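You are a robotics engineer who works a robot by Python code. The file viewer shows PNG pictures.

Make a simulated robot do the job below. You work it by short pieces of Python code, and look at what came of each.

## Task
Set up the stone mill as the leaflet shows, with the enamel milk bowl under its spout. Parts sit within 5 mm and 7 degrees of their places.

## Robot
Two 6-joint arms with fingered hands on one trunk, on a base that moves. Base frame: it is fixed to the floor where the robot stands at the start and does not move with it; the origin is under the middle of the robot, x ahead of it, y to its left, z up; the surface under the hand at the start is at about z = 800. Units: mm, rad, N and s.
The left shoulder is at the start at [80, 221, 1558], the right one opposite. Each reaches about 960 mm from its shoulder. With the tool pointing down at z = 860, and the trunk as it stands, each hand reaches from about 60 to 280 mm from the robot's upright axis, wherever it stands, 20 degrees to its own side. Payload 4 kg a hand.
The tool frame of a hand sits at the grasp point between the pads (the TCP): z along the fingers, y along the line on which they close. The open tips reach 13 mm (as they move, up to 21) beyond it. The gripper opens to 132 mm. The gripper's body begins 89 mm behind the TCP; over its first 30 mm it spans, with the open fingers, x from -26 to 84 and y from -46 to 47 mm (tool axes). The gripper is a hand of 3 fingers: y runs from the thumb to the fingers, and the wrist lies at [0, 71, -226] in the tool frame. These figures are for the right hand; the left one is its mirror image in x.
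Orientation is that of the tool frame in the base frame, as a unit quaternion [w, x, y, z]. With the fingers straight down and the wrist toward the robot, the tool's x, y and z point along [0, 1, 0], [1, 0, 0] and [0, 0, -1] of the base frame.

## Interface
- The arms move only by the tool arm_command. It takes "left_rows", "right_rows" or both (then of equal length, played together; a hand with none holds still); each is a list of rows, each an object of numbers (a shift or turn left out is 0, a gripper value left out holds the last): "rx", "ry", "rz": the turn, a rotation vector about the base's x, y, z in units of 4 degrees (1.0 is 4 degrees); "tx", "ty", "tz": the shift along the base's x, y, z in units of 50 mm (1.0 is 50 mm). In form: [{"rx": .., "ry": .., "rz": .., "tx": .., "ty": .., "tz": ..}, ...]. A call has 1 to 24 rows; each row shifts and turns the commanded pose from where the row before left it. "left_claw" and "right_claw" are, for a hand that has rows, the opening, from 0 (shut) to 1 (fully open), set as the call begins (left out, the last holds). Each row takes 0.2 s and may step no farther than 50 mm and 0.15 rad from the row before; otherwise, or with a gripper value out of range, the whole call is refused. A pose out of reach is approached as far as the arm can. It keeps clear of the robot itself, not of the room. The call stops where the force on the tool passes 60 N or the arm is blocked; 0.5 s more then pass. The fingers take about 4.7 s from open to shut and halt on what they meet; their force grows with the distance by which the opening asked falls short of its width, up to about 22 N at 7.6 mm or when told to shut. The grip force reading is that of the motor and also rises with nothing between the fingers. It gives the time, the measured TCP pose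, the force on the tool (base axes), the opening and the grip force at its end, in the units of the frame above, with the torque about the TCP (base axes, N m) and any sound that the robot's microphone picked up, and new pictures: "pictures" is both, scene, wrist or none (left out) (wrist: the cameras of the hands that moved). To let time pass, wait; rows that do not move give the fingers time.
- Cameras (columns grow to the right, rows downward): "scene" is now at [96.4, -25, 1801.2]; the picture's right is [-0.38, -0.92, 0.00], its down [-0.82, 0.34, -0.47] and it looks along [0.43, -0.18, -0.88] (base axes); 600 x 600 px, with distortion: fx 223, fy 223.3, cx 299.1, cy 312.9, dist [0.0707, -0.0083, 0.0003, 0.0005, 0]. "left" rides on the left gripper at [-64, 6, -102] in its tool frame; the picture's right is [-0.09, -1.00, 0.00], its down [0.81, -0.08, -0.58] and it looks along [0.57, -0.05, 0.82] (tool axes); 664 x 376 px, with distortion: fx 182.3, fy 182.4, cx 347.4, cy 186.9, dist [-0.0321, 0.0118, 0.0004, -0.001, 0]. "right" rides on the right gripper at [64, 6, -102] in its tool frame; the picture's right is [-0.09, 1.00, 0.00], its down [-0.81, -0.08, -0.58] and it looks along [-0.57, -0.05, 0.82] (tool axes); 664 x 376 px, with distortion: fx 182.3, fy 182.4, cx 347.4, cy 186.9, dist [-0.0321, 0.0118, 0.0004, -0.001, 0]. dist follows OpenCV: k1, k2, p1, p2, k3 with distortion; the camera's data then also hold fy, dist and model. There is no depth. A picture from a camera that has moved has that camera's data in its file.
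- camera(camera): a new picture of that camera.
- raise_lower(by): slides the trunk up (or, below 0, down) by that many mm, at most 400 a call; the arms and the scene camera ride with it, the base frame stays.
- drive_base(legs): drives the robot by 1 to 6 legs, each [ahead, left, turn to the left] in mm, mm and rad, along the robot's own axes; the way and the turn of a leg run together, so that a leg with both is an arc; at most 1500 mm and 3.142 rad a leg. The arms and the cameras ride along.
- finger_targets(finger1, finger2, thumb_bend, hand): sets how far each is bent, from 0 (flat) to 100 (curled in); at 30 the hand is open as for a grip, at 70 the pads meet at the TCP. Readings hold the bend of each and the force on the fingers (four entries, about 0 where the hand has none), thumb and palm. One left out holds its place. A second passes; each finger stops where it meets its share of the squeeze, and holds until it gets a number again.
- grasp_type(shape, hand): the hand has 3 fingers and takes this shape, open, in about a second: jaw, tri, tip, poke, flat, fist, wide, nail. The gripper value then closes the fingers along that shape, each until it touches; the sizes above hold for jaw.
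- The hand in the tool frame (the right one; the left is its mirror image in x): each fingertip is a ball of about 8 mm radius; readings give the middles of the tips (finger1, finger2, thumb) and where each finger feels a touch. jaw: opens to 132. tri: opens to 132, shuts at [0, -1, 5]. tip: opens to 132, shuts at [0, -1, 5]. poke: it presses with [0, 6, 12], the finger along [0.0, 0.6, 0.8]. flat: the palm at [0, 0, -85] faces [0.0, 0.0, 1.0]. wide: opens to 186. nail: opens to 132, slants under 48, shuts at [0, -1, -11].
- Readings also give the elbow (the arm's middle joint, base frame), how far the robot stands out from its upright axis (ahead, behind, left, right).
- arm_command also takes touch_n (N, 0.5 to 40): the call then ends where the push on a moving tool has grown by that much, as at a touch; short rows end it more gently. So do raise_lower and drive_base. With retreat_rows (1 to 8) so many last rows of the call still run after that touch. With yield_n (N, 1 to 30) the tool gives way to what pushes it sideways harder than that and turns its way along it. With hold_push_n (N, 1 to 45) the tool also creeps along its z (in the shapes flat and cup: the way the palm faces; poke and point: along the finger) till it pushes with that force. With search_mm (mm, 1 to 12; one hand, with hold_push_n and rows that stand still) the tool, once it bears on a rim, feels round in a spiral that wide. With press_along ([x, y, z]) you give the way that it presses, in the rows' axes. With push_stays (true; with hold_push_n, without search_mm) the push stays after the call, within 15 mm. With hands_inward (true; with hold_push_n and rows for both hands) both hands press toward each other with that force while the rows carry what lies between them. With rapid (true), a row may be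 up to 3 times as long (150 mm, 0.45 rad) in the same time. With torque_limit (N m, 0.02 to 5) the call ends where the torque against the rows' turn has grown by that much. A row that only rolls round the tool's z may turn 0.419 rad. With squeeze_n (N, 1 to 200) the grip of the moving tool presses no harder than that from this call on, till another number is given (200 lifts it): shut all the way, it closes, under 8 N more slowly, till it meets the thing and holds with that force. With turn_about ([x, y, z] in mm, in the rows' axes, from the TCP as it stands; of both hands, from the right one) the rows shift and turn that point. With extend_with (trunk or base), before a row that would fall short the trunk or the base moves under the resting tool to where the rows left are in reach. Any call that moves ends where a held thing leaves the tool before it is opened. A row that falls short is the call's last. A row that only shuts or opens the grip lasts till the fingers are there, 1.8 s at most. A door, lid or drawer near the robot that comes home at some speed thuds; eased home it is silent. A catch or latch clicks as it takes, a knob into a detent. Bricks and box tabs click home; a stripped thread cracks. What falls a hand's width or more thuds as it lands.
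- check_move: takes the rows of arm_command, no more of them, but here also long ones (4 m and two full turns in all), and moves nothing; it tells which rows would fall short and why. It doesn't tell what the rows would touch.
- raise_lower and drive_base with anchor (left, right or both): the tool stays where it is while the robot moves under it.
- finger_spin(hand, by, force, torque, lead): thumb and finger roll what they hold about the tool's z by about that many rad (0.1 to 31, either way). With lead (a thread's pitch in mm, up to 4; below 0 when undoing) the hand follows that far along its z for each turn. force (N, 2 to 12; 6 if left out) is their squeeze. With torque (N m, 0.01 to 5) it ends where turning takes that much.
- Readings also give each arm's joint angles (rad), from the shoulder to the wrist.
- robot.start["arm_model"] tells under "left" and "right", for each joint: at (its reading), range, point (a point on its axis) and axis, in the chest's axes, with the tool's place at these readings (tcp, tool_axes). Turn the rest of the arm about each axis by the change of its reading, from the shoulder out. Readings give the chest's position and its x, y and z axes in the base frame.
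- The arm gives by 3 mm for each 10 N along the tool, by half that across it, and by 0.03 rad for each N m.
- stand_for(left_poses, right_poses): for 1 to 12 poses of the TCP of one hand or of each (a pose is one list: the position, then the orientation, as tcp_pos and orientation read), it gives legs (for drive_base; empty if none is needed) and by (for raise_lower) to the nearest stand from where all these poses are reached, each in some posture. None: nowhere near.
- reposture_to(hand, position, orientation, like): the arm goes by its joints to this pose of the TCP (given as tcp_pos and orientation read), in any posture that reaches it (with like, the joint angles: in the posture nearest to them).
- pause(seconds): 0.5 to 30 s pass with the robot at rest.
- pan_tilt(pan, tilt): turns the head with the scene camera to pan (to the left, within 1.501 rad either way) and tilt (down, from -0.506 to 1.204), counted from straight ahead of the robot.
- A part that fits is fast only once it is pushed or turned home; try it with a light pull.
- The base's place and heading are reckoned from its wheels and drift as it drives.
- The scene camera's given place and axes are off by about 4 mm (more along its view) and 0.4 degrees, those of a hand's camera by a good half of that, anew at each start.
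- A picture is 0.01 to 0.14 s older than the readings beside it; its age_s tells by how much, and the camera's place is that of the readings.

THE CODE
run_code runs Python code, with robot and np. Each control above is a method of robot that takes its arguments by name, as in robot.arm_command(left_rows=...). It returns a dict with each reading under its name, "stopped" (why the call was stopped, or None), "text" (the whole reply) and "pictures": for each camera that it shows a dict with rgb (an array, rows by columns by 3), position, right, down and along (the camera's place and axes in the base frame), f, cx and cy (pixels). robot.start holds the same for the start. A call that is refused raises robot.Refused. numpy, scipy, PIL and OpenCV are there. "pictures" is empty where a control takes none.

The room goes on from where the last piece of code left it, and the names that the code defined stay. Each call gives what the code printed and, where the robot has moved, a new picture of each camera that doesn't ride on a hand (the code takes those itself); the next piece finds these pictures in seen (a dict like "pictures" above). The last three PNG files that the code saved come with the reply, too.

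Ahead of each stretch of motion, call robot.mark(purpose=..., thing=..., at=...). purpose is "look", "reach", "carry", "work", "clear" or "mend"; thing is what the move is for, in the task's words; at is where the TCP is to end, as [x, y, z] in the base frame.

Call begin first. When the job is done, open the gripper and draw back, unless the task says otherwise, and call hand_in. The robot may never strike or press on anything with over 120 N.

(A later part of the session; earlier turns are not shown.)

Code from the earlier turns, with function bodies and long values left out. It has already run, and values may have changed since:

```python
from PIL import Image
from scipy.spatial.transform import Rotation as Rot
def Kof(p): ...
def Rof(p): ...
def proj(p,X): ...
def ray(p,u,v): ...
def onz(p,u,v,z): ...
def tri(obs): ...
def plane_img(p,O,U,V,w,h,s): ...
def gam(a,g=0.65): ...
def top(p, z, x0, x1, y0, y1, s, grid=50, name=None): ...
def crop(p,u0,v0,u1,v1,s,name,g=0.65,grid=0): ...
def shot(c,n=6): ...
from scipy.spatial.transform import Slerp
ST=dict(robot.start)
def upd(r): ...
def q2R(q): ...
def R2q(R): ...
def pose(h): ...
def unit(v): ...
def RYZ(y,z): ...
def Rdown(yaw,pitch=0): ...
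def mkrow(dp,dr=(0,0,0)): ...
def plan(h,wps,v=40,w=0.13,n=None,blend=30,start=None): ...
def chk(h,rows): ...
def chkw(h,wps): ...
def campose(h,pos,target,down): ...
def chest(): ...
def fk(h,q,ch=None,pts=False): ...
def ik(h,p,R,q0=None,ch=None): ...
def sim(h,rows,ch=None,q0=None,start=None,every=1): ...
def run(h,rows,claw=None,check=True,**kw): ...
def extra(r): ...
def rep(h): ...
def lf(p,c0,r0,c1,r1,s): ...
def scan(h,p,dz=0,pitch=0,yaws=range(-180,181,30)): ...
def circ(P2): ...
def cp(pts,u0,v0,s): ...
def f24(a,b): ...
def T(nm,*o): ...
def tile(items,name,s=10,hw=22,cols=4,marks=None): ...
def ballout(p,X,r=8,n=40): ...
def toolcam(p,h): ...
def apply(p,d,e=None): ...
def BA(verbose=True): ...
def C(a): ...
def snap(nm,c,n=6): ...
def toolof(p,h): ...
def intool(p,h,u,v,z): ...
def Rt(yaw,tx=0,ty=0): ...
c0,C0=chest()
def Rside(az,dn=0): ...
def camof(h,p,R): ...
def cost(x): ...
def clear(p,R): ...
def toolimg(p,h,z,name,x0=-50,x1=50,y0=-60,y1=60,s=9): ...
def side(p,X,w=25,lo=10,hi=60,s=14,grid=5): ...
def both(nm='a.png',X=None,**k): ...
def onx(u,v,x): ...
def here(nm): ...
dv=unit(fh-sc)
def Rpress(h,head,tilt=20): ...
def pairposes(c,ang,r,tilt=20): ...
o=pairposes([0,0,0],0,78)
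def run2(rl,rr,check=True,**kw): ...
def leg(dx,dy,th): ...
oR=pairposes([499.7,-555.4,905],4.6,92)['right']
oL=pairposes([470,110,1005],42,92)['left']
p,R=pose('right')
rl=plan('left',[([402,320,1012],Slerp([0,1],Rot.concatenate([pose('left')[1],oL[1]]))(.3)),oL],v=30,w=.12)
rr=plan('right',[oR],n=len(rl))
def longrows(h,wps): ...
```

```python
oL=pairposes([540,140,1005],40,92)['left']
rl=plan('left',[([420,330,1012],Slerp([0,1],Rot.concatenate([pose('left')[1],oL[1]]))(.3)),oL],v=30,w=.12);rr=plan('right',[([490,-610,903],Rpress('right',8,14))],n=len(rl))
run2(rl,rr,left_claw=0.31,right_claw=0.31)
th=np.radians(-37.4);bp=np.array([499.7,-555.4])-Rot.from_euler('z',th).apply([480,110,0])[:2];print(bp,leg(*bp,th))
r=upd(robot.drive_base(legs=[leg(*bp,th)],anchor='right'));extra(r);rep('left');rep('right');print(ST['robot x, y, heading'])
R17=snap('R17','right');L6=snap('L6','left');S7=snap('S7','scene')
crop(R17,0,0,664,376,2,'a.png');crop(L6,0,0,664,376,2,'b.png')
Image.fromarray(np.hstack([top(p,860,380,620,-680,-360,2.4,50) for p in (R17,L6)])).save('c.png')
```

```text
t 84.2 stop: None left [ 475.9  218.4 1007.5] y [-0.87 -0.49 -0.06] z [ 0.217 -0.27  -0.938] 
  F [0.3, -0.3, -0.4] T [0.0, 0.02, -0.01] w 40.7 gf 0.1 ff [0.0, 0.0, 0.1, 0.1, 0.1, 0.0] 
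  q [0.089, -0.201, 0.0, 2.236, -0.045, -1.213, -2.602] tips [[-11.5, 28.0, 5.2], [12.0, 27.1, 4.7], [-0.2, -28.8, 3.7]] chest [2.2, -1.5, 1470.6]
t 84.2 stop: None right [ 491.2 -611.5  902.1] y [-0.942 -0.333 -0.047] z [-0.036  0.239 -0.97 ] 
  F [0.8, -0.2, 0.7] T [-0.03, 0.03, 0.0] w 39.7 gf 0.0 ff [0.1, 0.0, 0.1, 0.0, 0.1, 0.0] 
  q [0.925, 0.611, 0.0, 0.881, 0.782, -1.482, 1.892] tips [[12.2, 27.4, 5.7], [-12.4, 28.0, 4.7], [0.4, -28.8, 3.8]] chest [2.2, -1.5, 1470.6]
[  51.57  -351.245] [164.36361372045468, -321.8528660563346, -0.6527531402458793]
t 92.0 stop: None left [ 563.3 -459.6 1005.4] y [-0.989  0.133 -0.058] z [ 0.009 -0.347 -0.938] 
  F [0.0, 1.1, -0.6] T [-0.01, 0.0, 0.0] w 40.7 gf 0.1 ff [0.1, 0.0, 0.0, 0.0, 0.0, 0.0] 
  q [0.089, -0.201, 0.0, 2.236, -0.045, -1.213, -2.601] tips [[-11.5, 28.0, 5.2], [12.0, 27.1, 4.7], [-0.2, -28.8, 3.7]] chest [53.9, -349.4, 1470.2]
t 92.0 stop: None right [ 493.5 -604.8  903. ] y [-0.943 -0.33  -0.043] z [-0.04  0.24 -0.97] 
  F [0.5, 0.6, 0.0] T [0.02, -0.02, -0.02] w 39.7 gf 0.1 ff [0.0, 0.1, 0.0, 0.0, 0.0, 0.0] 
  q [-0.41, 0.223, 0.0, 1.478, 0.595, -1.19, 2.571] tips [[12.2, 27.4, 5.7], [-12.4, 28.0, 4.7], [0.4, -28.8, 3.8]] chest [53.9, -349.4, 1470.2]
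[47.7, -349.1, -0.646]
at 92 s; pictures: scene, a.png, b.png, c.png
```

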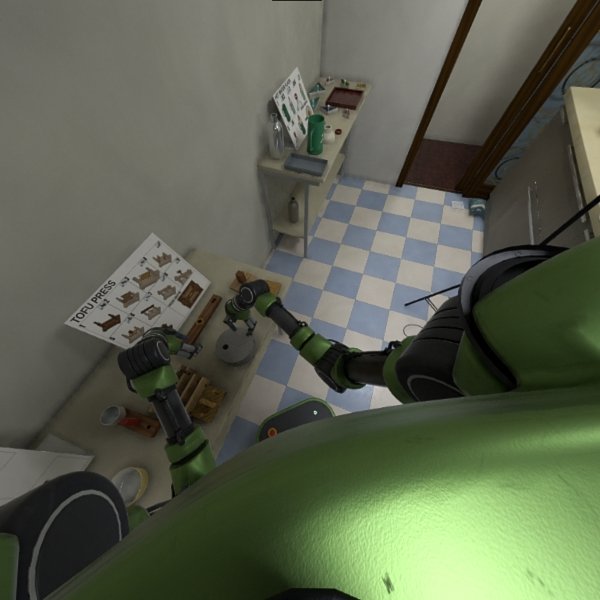

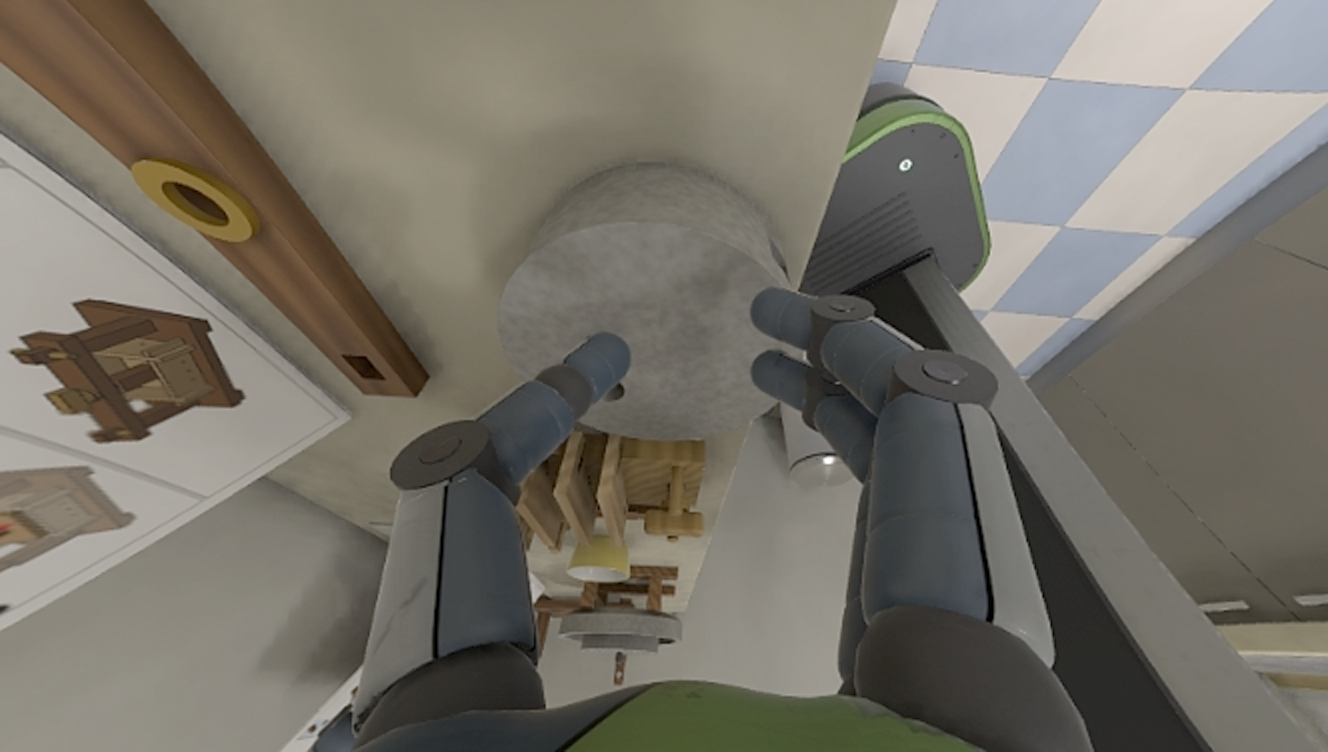

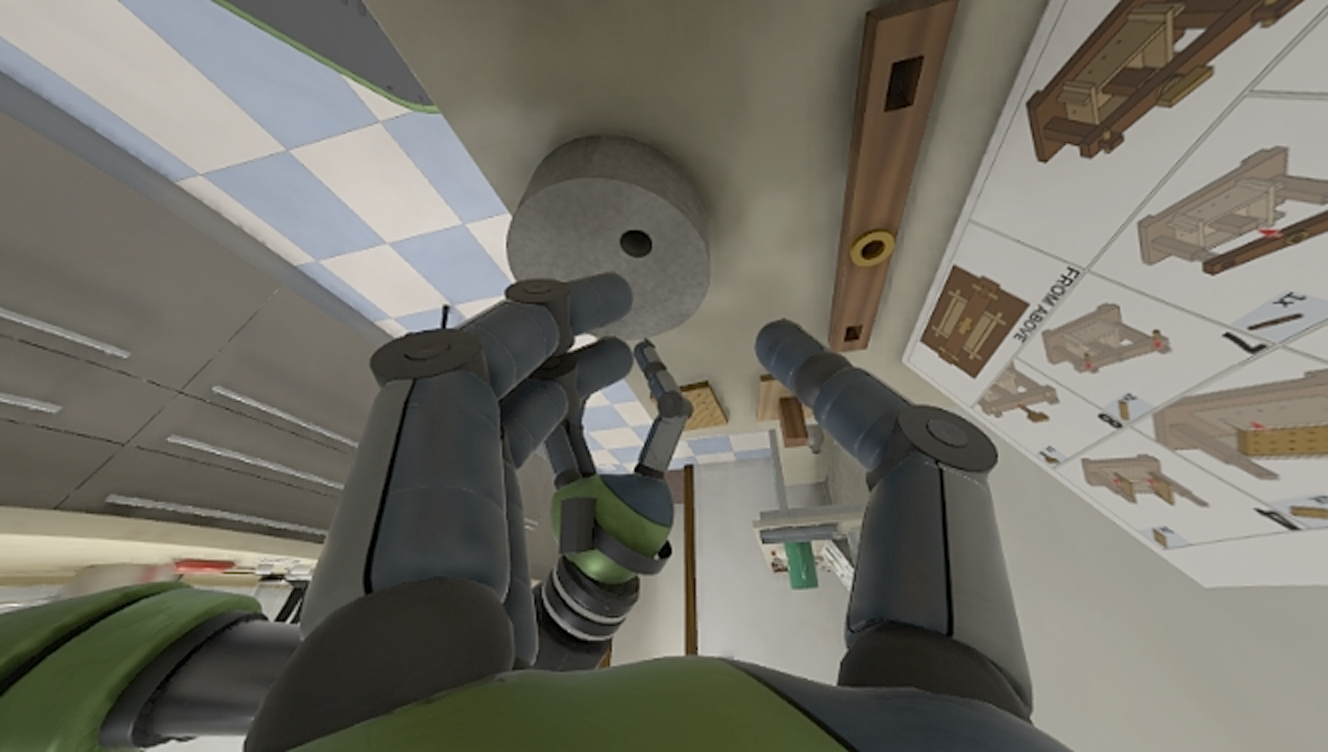

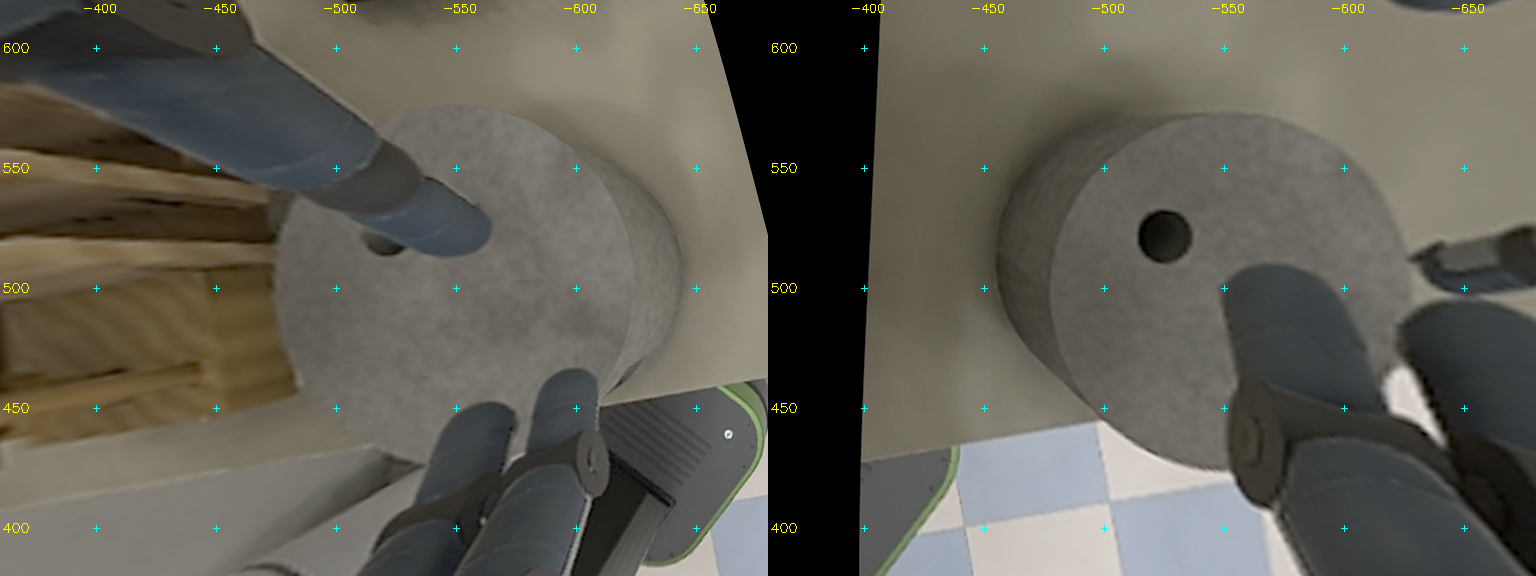

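```python
cs=np.array([499.8,-551.3,842]);ang=3
A=pairposes(cs+[0,0,55],ang,92);B=pairposes(cs+[0,0,6],ang,89);Cc=pairposes(cs,ang,82)
robot.mark(purpose='reach',thing='runner stone of the stone mill',at=Cc['right'][0].tolist())
rl=plan('left',[A['left'],B['left'],Cc['left']],v=20,blend=8);rr=plan('right',[A['right'],B['right'],Cc['right']],v=20,blend=8,n=len(rl))
run2(rl,rr)
R18=snap('R18','right');L7=snap('L7','left')
crop(R18,0,0,664,376,2,'a.png');crop(L7,0,0,664,376,2,'b.png')
Image.fromarray(np.hstack([top(p,860,400,600,-660,-450,3.6,25) for p in (R18,L7)])).save('c.png')
for h,nm in (('left','L7'),('right','R18')):
    p,R=here(nm);print(p+R.apply(ST[h+'_fingertips']))
```

```text
t 95.6 stop: None left [ 496.2 -464.6  846. ] y [-0.989  0.133 -0.065] z [ 0.016 -0.343 -0.939] 
  F [-0.6, -0.8, 0.3] T [0.03, -0.03, -0.01] w 40.7 gf 0.1 ff [0.0, 0.0, 0.0, 0.0, 0.0, 0.0] 
  q [-0.087, -0.389, 0.0, 1.909, -0.267, -0.726, -2.3] tips [[-11.5, 28.0, 5.2], [12.0, 27.1, 4.7], [-0.2, -28.8, 3.7]] chest [53.5, -349.5, 1470.2]
t 95.6 stop: None right [ 504.1 -641.6  843.5] y [-0.968 -0.243 -0.07 ] z [-0.018  0.342 -0.94 ] 
  F [-0.7, 0.2, 0.2] T [0.04, -0.01, 0.02] w 39.7 gf 0.0 ff [0.0, 0.1, 0.0, 0.0, 0.0, 0.0] 
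  q [-0.304, 0.302, 0.0, 1.173, 0.761, -1.051, 2.421] tips [[12.2, 27.4, 5.7], [-12.4, 28.0, 4.7], [0.4, -28.8, 3.8]] chest [53.5, -349.5, 1470.2]
[[ 469.038 -451.993  833.977]
 [ 466.445 -473.808  842.383]
 [ 523.519 -469.672  842.663]]
[[ 482.322 -656.94   832.361]
 [ 475.553 -635.133  841.59 ]
 [ 533.752 -633.304  842.238]]
at 96 s; pictures: scene, a.png, b.png, c.png
```

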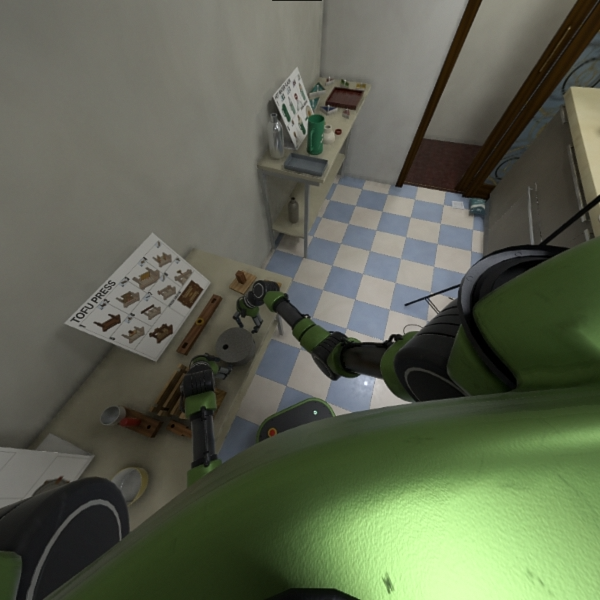

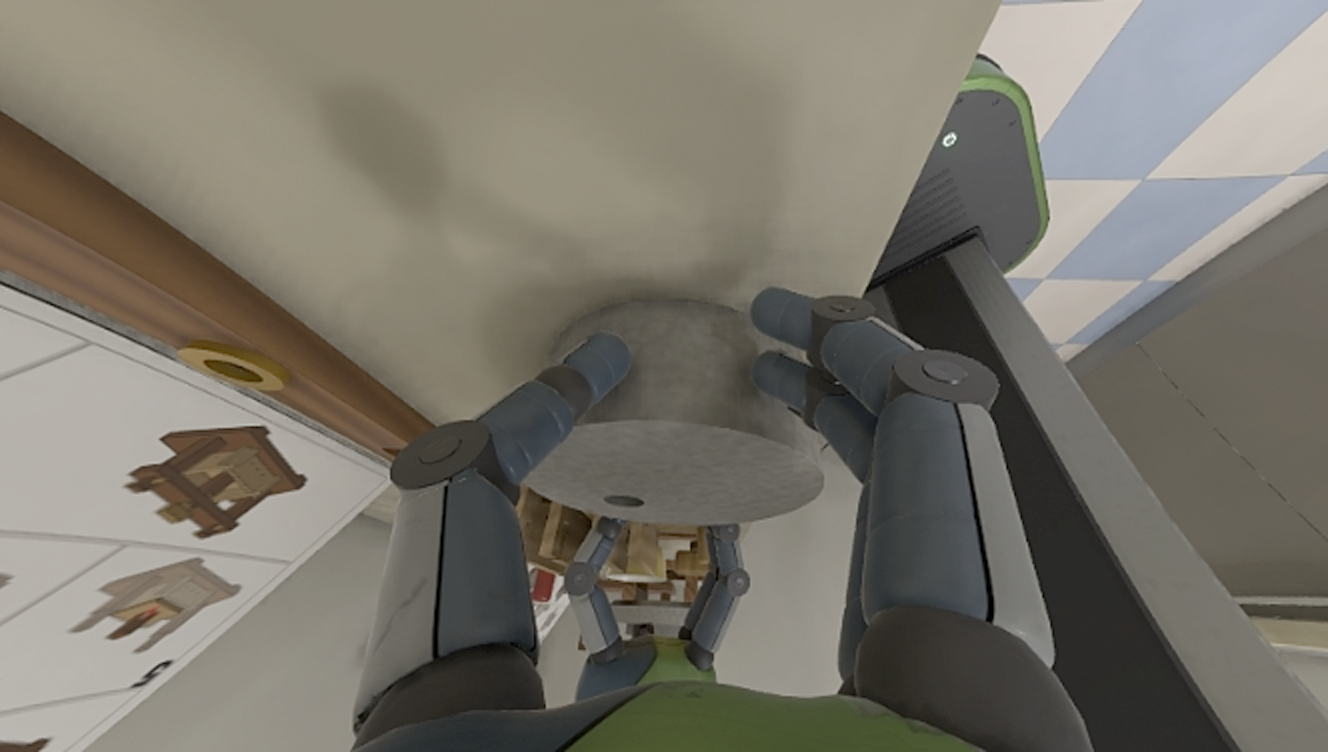

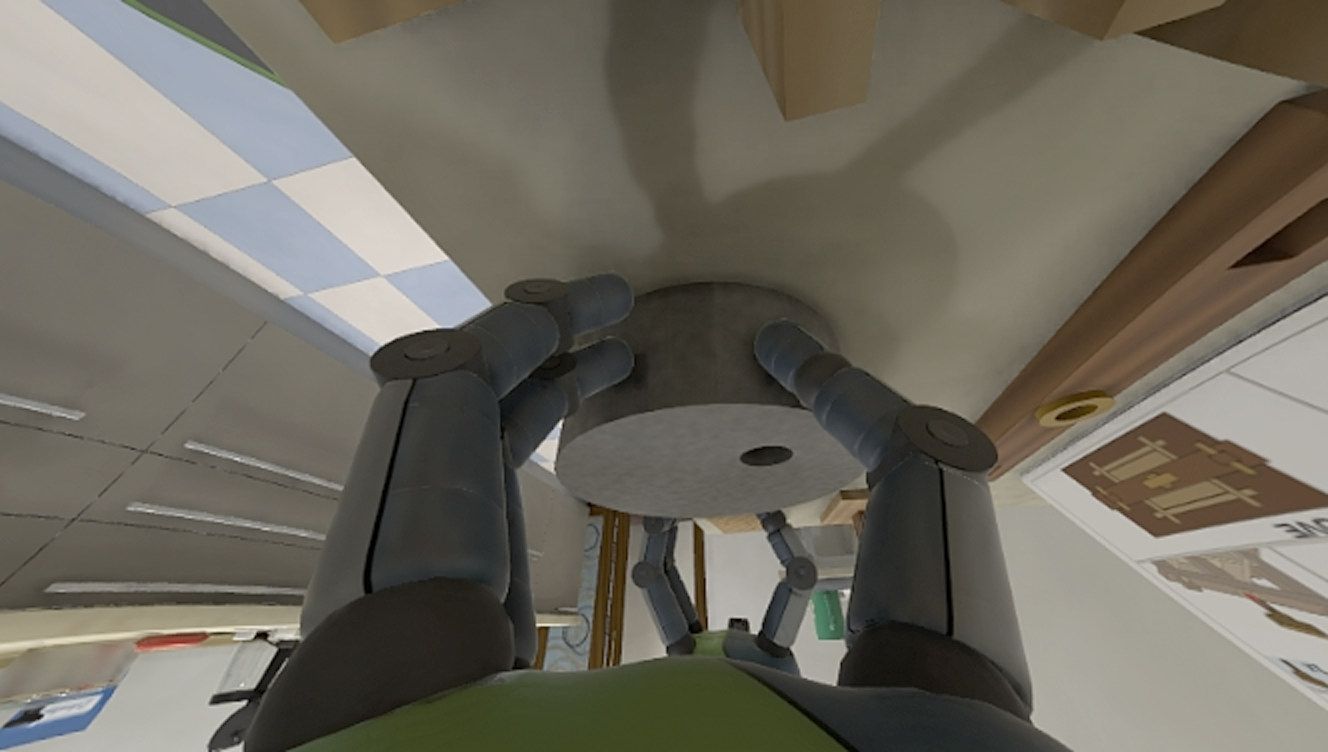

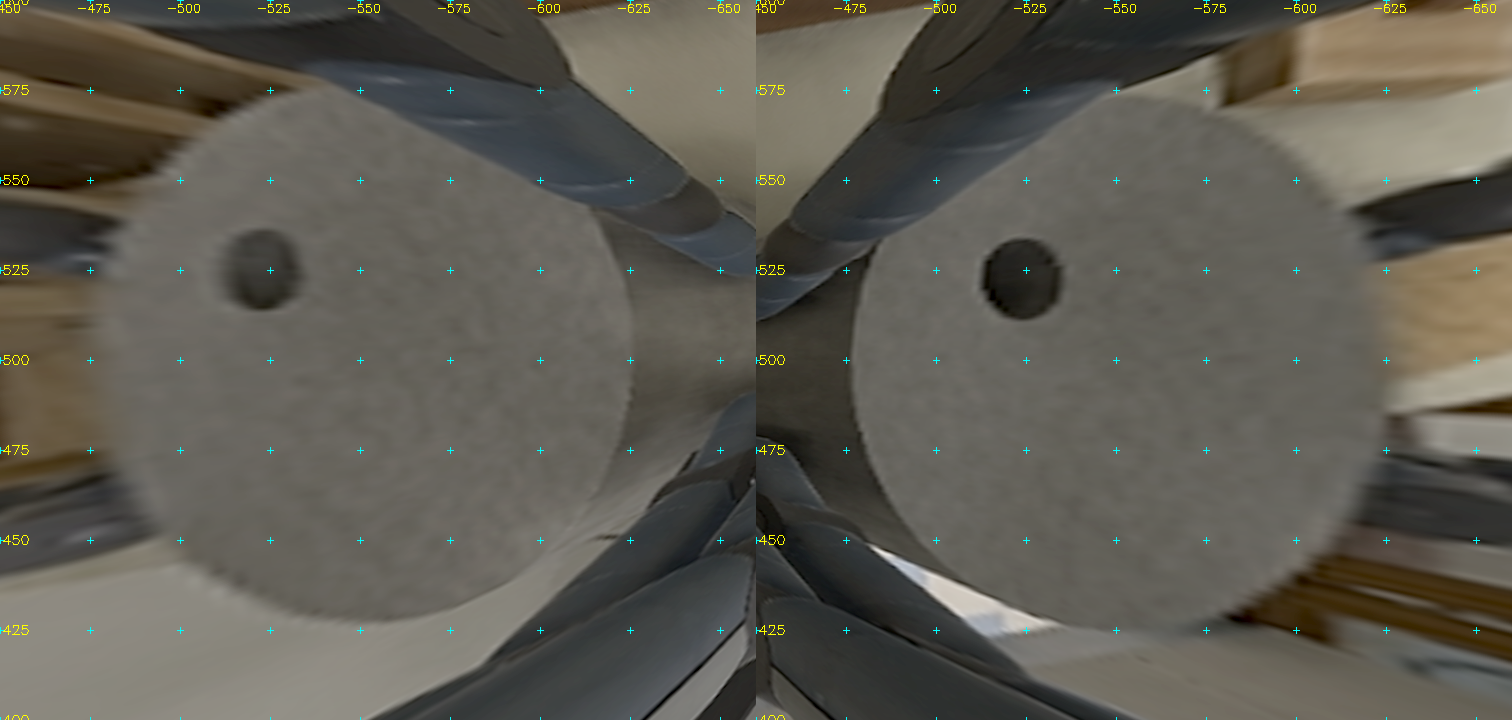

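```python
Z=mkrow([0,0,0])
def midoff(): return ((pose('left')[0]-pose('right')[0])/2).tolist()
run2([mkrow([.6,-.5,-.3])]*2,[mkrow([.6,2,.3])]*2)
run2([Z]*8,[Z]*8,hold_push_n=42,hands_inward=True)
print(ST['text'])
R19=snap('R19','right');L8=snap('L8','left')
crop(R19,200,100,480,330,4,'a.png');crop(L8,200,100,480,330,4,'b.png')
```

```text
t 96.3 stop: None left [ 496.9 -463.7  844.9] y [-0.989  0.133 -0.064] z [ 0.014 -0.342 -0.94 ] 
  F [0.5, -0.3, 0.6] T [-0.03, 0.02, 0.0] w 40.7 gf 0.1 ff [0.0, 0.0, 0.1, 0.0, 0.0, 0.1] 
  q [-0.086, -0.382, 0.0, 1.901, -0.265, -0.724, -2.302] tips [[-11.5, 28.0, 5.2], [12.0, 27.1, 4.7], [-0.2, -28.8, 3.7]] chest [53.5, -349.5, 1470.2]
t 96.3 stop: None right [ 505.5 -639.   844.5] y [-0.968 -0.243 -0.07 ] z [-0.018  0.342 -0.94 ] 
  F [-0.1, 0.1, -0.6] T [-0.04, 0.0, 0.01] w 39.7 gf 0.0 ff [0.1, 0.0, 0.0, 0.0, 0.1, 0.0] 
  q [-0.311, 0.302, 0.0, 1.173, 0.759, -1.045, 2.428] tips [[12.2, 27.4, 5.7], [-12.4, 28.0, 4.7], [0.4, -28.8, 3.8]] chest [53.5, -349.5, 1470.2]
  >> left_mean force: [3.01, 32.49, 5.21]
  >> left_touch: [-, [16.2, 31.9, 11.9], [4.6, -29.1, 10.1]]
  >> right_mean force: [2.3, -28.06, -2.78]
  >> right_touch: [-, [-15.8, 30.9, 11.8], [-6.3, -30.6, 11.7]]
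t 98.5 stop: None left [ 498.3 -469.   844.1] y [-0.99   0.127 -0.06 ] z [ 0.018 -0.312 -0.95 ] 
  F [5.1, 43.9, 5.8] T [0.24, -0.02, 0.36] w 42.9 gf 4.9 ff [0.0, 14.8, 0.1, 0.0, 28.1, 0.1] 
  q [-0.127, -0.361, 0.0, 1.89, -0.33, -0.77, -2.244] tips [[-11.9, 24.9, 5.3], [12.0, 31.2, 4.6], [-0.2, -27.3, 3.1]] chest [55.0, -347.9, 1470.8]
t 98.5 stop: None right [ 509.1 -632.4  846.4] y [-0.969 -0.234 -0.075] z [-0.003  0.315 -0.949] 
  F [0.9, -38.0, -2.8] T [-0.3, -0.17, -0.18] w 41.3 gf 0.1 ff [0.0, 14.5, 0.0, 0.0, 21.4, 0.0] 
  q [-0.333, 0.284, 0.0, 1.21, 0.723, -1.021, 2.457] tips [[12.2, 27.4, 5.7], [-11.6, 32.1, 5.6], [-0.4, -30.3, 4.4]] chest [55.0, -347.9, 1470.8]
time: 98.5
left_tcp_pos: [498.3, -469.0, 844.1]
left_orientation: [-0.097, -0.649, 0.745, -0.125]
left_contact_force: [5.1, 43.9, 5.8]
left_mean force: [3.01, 32.49, 5.21]
left_torque: [0.24, -0.02, 0.36]
left_grip_width: 42.9
left_gripper_force: 4.9
left_shape: jaw
left_bend: [60.0, 56.0, 57.0]
left_finger forces: [0.0, 14.8, 0.1, 0.0, 28.1, 0.1]
left_fingertips: [[-11.9, 24.9, 5.3], [12.0, 31.2, 4.6], [-0.2, -27.3, 3.1]]
left_touch: [-, [16.2, 31.9, 11.9], [4.6, -29.1, 10.1]]
left_joint angles: [-0.127, -0.361, 0.0, 1.89, -0.33, -0.77, -2.244]
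left_elbow: [178.4, -152.4, 1105.1]
right_tcp_pos: [509.1, -632.4, 846.4]
right_orientation: [-0.125, 0.779, -0.606, -0.099]
right_contact_force: [0.9, -38.0, -2.8]
right_mean force: [2.3, -28.06, -2.78]
right_torque: [-0.3, -0.17, -0.18]
right_grip_width: 41.3
right_gripper_force: 0.1
right_shape: jaw
right_bend: [58.0, 55.0, 58.0]
right_finger forces: [0.0, 14.5, 0.0, 0.0, 21.4, 0.0]
right_fingertips: [[12.2, 27.4, 5.7], [-11.6, 32.1, 5.6], [-0.4, -30.3, 4.4]]
right_touch: [-, [-15.8, 30.9, 11.8], [-6.3, -30.6, 11.7]]
right_joint angles: [-0.333, 0.284, 0.0, 1.21, 0.723, -1.021, 2.457]
right_elbow: [118.3, -616.2, 1119.8]
left joints allow a turn about the tool's z of: [0.349, -2.094]
right joints allow a turn about the tool's z of: [0.349, -1.571]
trunk travel left (down, up): [-723.0, 117.0]
robot x, y, heading: [47.8, -349.0, -0.646]
stands out: [628.0, 290.0, 303.0, 310.0]
chest position: [55.0, -347.9, 1470.8]
chest axes: [[0.7982, -0.6024, -0.0017], [0.6024, 0.7982, -0.0012], [0.0021, 0.0, 1.0]]
head pan, tilt: [-0.394, 1.082]
at 99 s; pictures: scene, a.png, b.png
```

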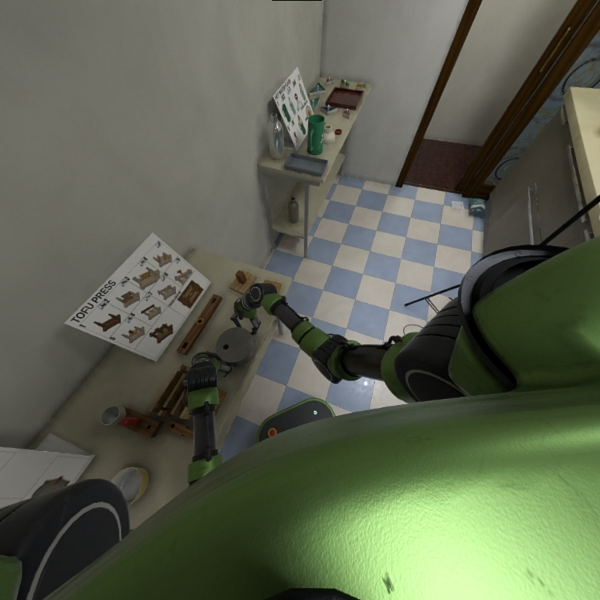

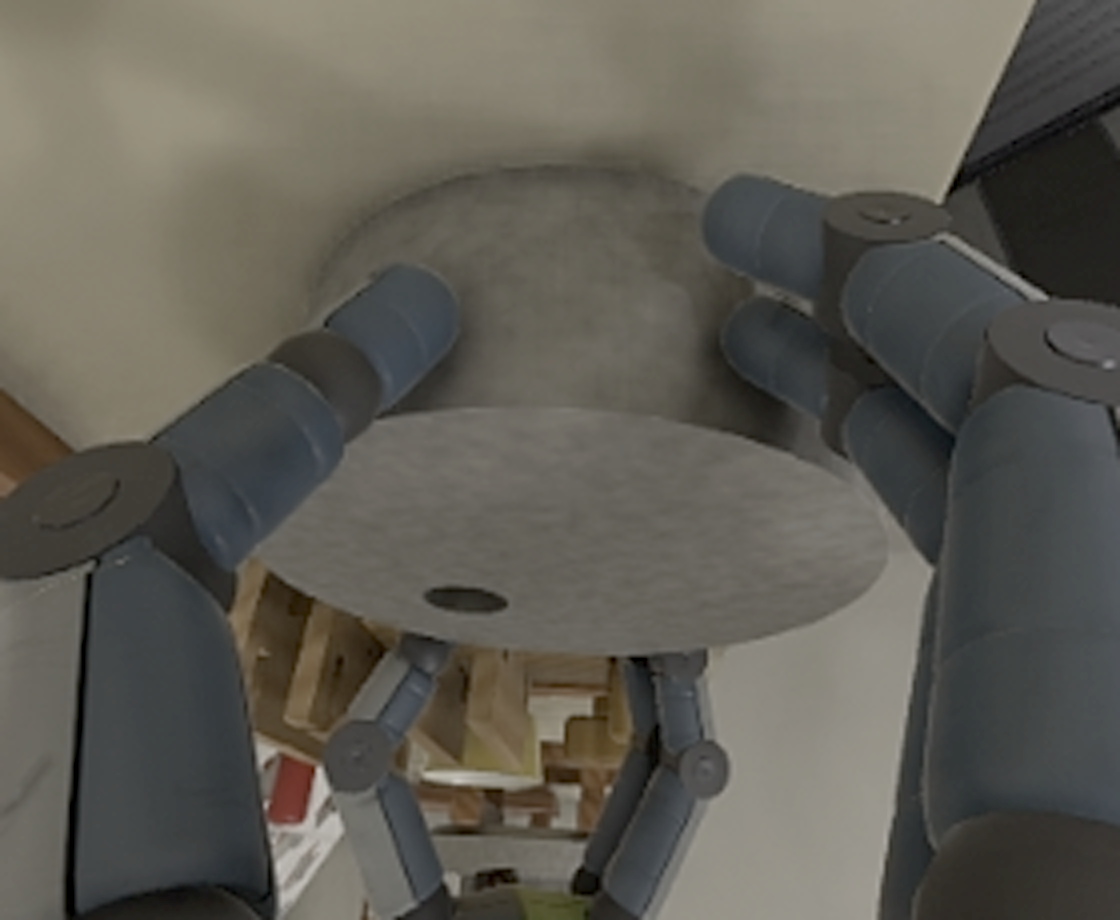

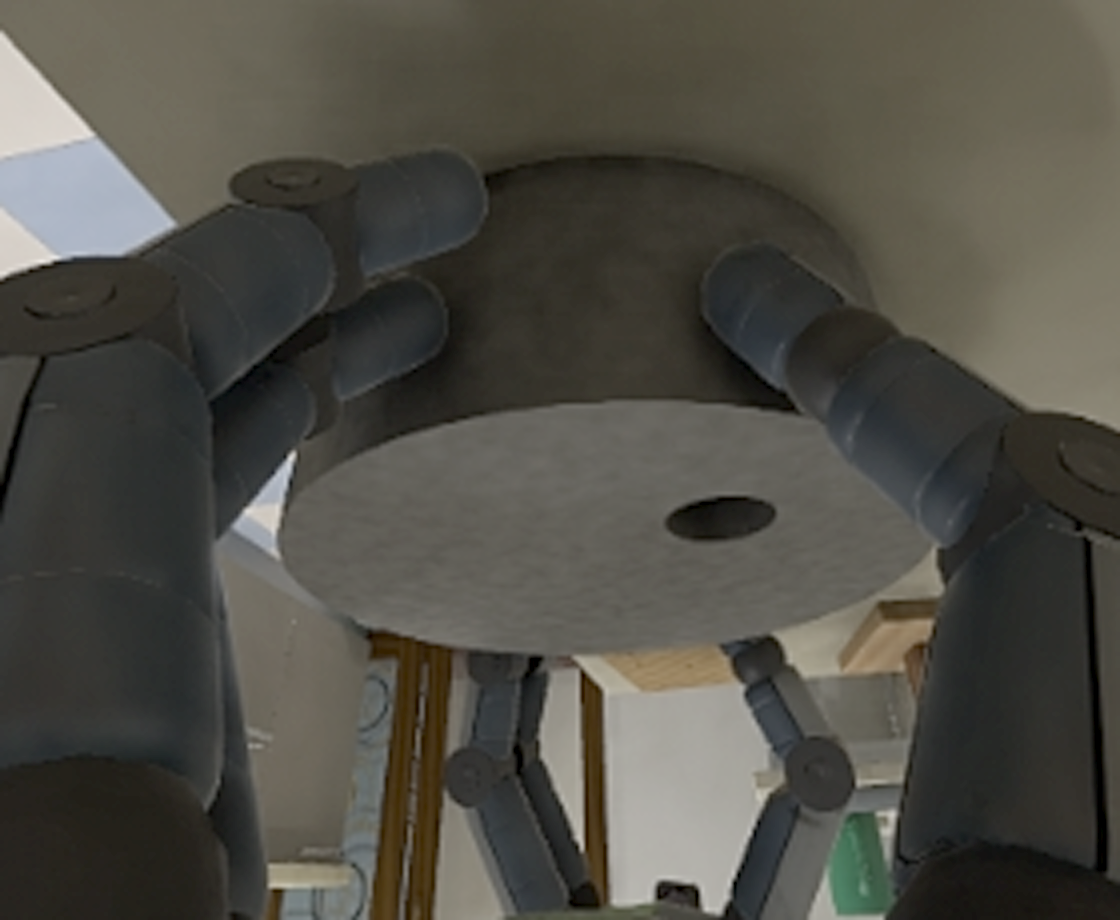

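```python
robot.mark(purpose='carry',thing='runner stone of the stone mill',at=[505,150,980])
rows=[mkrow([0,0,k]) for k in (1.5,2.5,3,3,3,3,2)]+[Z]*2
run2(rows,rows,check=False,hold_push_n=44,hands_inward=True,turn_about=midoff())
R20=snap('R20','right');L9=snap('L9','left')
crop(R20,200,100,480,330,4,'a.png');crop(L9,200,100,480,330,4,'b.png')
```

```text
>> left_mean force: [0.1, 39.74, -13.05]
  >> left_touch: [-, [16.0, 39.5, 10.4], [6.1, -25.7, 10.6]]
  >> right_mean force: [-0.27, -39.79, -5.71]
  >> right_touch: [-, [-14.9, 43.1, 9.1], [-4.9, -25.4, 10.9]]
t 101.0 stop: None left [ 496.6 -473.   853.4] y [-0.988  0.143 -0.056] z [ 0.011 -0.301 -0.954] 
  F [-1.7, 36.3, -11.0] T [0.39, -0.1, -0.28] w 44.0 gf 10.4 ff [0.0, 18.3, 0.0, 0.1, 18.7, 0.0] 
  q [-0.143, -0.361, 0.0, 1.927, -0.323, -0.813, -2.262] tips [[-12.1, 25.5, 5.3], [11.4, 41.0, 6.8], [-0.1, -25.8, 3.3]] chest [55.3, -350.9, 1470.2]
t 101.0 stop: None right [ 505.3 -627.5  860.1] y [-0.967 -0.246 -0.071] z [-0.01   0.314 -0.949] 
  F [3.0, -35.6, -5.5] T [-0.4, -0.08, 0.12] w 45.3 gf 16.4 ff [0.0, 20.1, 0.0, 0.1, 24.3, 0.0] 
  q [-0.344, 0.269, 0.0, 1.274, 0.702, -1.059, 2.494] tips [[11.5, 18.4, 2.9], [-11.5, 45.4, 5.5], [0.1, -24.9, 2.1]] chest [55.3, -350.9, 1470.2]
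at 101 s; pictures: scene, a.png, b.png
```

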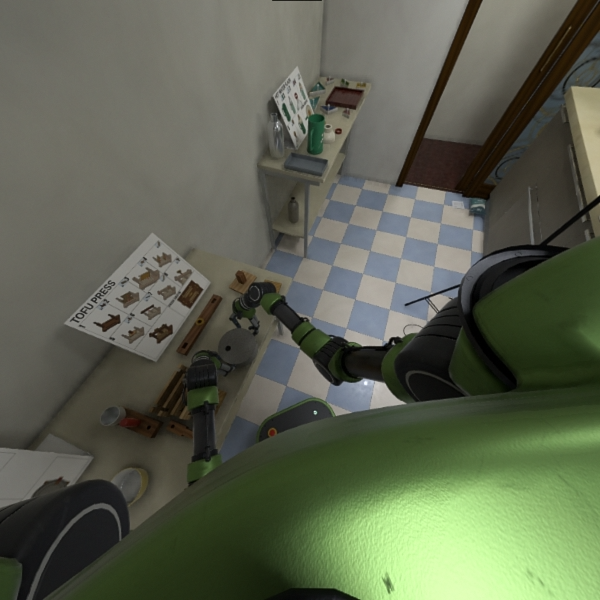

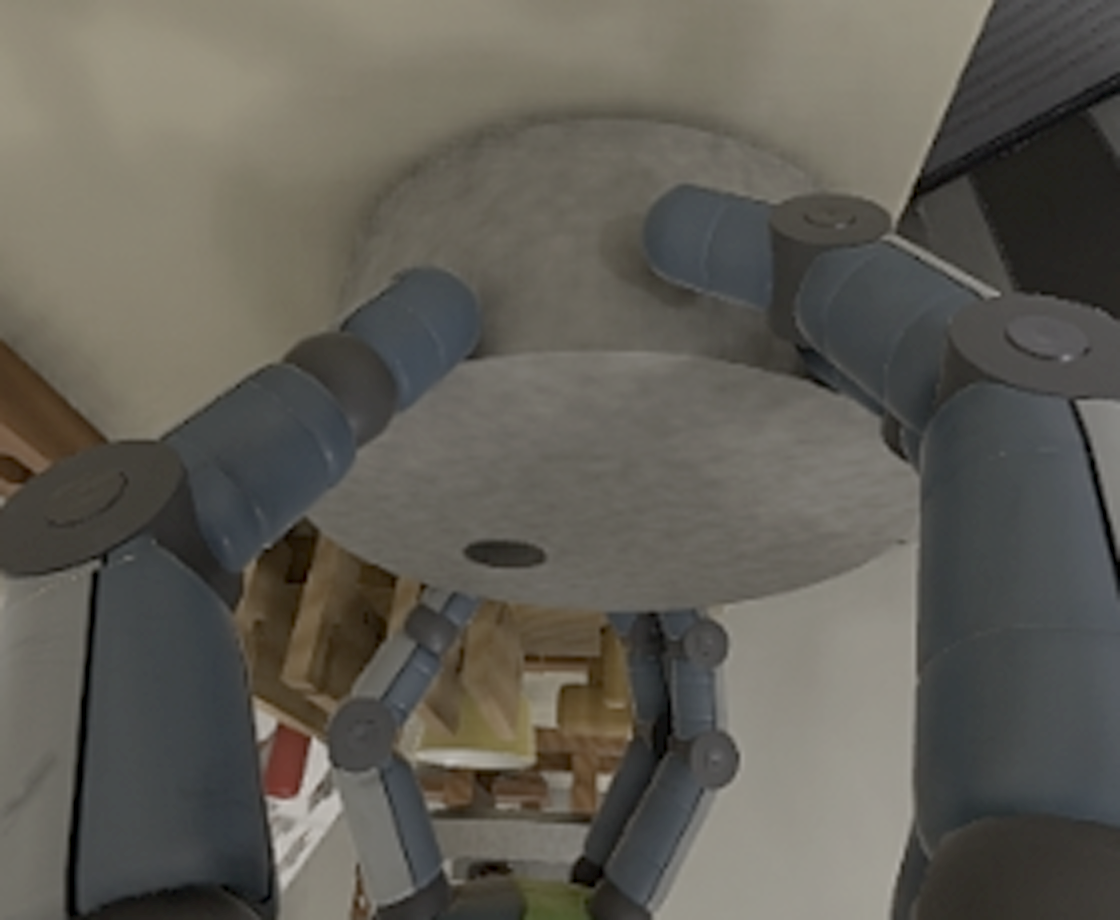

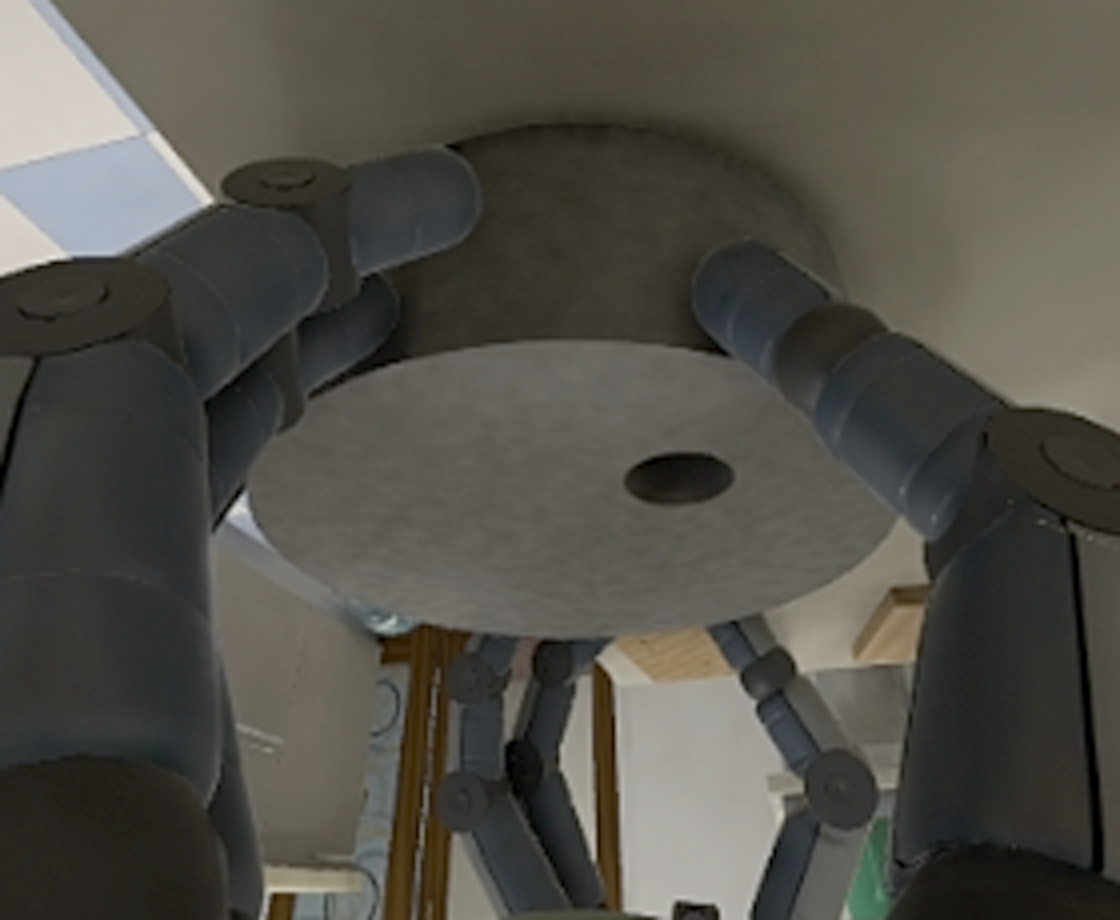

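```python
robot.mark(purpose='mend',thing='runner stone of the stone mill',at=[505,-650,860])
r=upd(robot.arm_command(left_rows=[mkrow([0,3,-2]),mkrow([0,5,0]),mkrow([0,6,1]),mkrow([0,4,2])],right_rows=[mkrow([0,-3,-1]),mkrow([0,-5,0]),mkrow([0,-7,1]),mkrow([0,-6,2])]));extra(r);rep('left');rep('right')
R21=snap('R21','right');L10=snap('L10','left')
Image.fromarray(np.hstack([top(p,860,400,600,-660,-450,3.6,25) for p in (R21,L10)])).save('c.png');crop(R17,360,100,420,160,14,'a.png',grid=10)
cc,CC=chest()
def hookposes(c,az,out=0,zs=830,tau=12,daz=-19):
    d=Rot.from_euler('z',az,degrees=True).apply([1,0,0]);c=np.array(c,float)
    RL_=Rt(az,tau,0);pl=c+d*40+[0,0,-11]-RL_.apply([0,-24.5,3.8])
    RR_=Rside(az+daz,2);pr=c-d*(60+out)+[0,0,zs-860]-RR_.apply([0,-75,4.2])
    return {'left':(pl,RL_),'right':(pr,RR_)}
for dz,z in ((0,860),(50,860),(115,1030),(115,1000)):
  for tau in (12,):
    o=hookposes([500,-551,z],49.4,tau=tau);ch=(cc+[0,0,dz],CC)
    qr,er=ik('right',*o['right'],[0,0,0,1.3,1.5,-1.6,0],ch);ql,el=ik('left',*o['left'],[.2,.1,0,1.5,.7,-1.6,1.3],ch)
    print(dz,z,qr.round(2),er,ql.round(2),el,fk('right',qr,ch,True)[5].round(),fk('left',ql,ch,True)[5].round())
```

```text
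>> left_touch: [-, [16.7, 29.2, 11.0], -]
  >> right_touch: [-, [-15.8, 28.7, 13.9], -]
  >> stopped in row 4 (left hand): the held thing left the tool; the commanded pose is now the measured one
t 103.0 stop: stopped in row 4 (left hand): the held thing left the tool; the commanded pose is now the measured one left [ 494.4 -466.9  862.4] y [-0.987  0.147 -0.061] z [ 0.009 -0.332 -0.943] 
  F [-3.2, 3.3, -0.3] T [0.04, 0.04, -0.13] w 41.5 gf 0.2 ff [0.0, 4.6, 0.0, 0.0, 0.0, 0.0] 
  q [-0.096, -0.382, 0.0, 1.953, -0.253, -0.782, -2.328] tips [[-12.5, 28.1, 4.9], [12.4, 30.4, 4.8], [-0.1, -30.3, 3.8]] chest [52.4, -349.4, 1470.5]
t 103.0 stop: stopped in row 4 (left hand): the held thing left the tool; the commanded pose is now the measured one right [ 504.8 -635.8  866.1] y [-0.968 -0.242 -0.067] z [-0.02   0.339 -0.941] 
  F [-0.5, -2.9, 1.0] T [-0.04, 0.03, 0.14] w 40.9 gf 0.0 ff [0.0, 3.0, 0.0, 0.0, 0.0, 0.0] 
  q [-0.314, 0.286, 0.0, 1.257, 0.728, -1.093, 2.484] tips [[11.7, 28.7, 5.1], [-11.5, 30.1, 5.6], [0.4, -29.4, 3.9]] chest [52.4, -349.4, 1470.5]
0 860 [-0.01  0.51  0.    0.21  1.32 -1.66 -0.82] 41.4 [ 0.16  0.11  0.    1.42  0.89 -1.73  1.41] 0.0 [ 313. -818.  882.] [ 618. -414. 1054.]
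50 860 [-0.02  0.48  0.    0.21  1.32 -1.58 -0.83] 73.4 [ 0.16  0.14  0.    1.23  0.88 -1.63  1.28] 0.0 [ 299. -803.  918.] [ 618. -414. 1054.]
115 1030 [-0.    0.56  0.    0.21  1.33 -1.74 -0.8 ] 7.4 [ 0.16  0.1   0.    1.6   0.92 -1.83  1.54] 0.0 [ 332. -835. 1016.] [ 618. -414. 1224.]
115 1000 [-0.01  0.53  0.    0.21  1.33 -1.7  -0.81] 25.8 [ 0.16  0.1   0.    1.51  0.9  -1.77  1.46] 0.0 [ 322. -825. 1005.] [ 618. -414. 1194.]
at 103 s; pictures: scene, c.png, a.png
```

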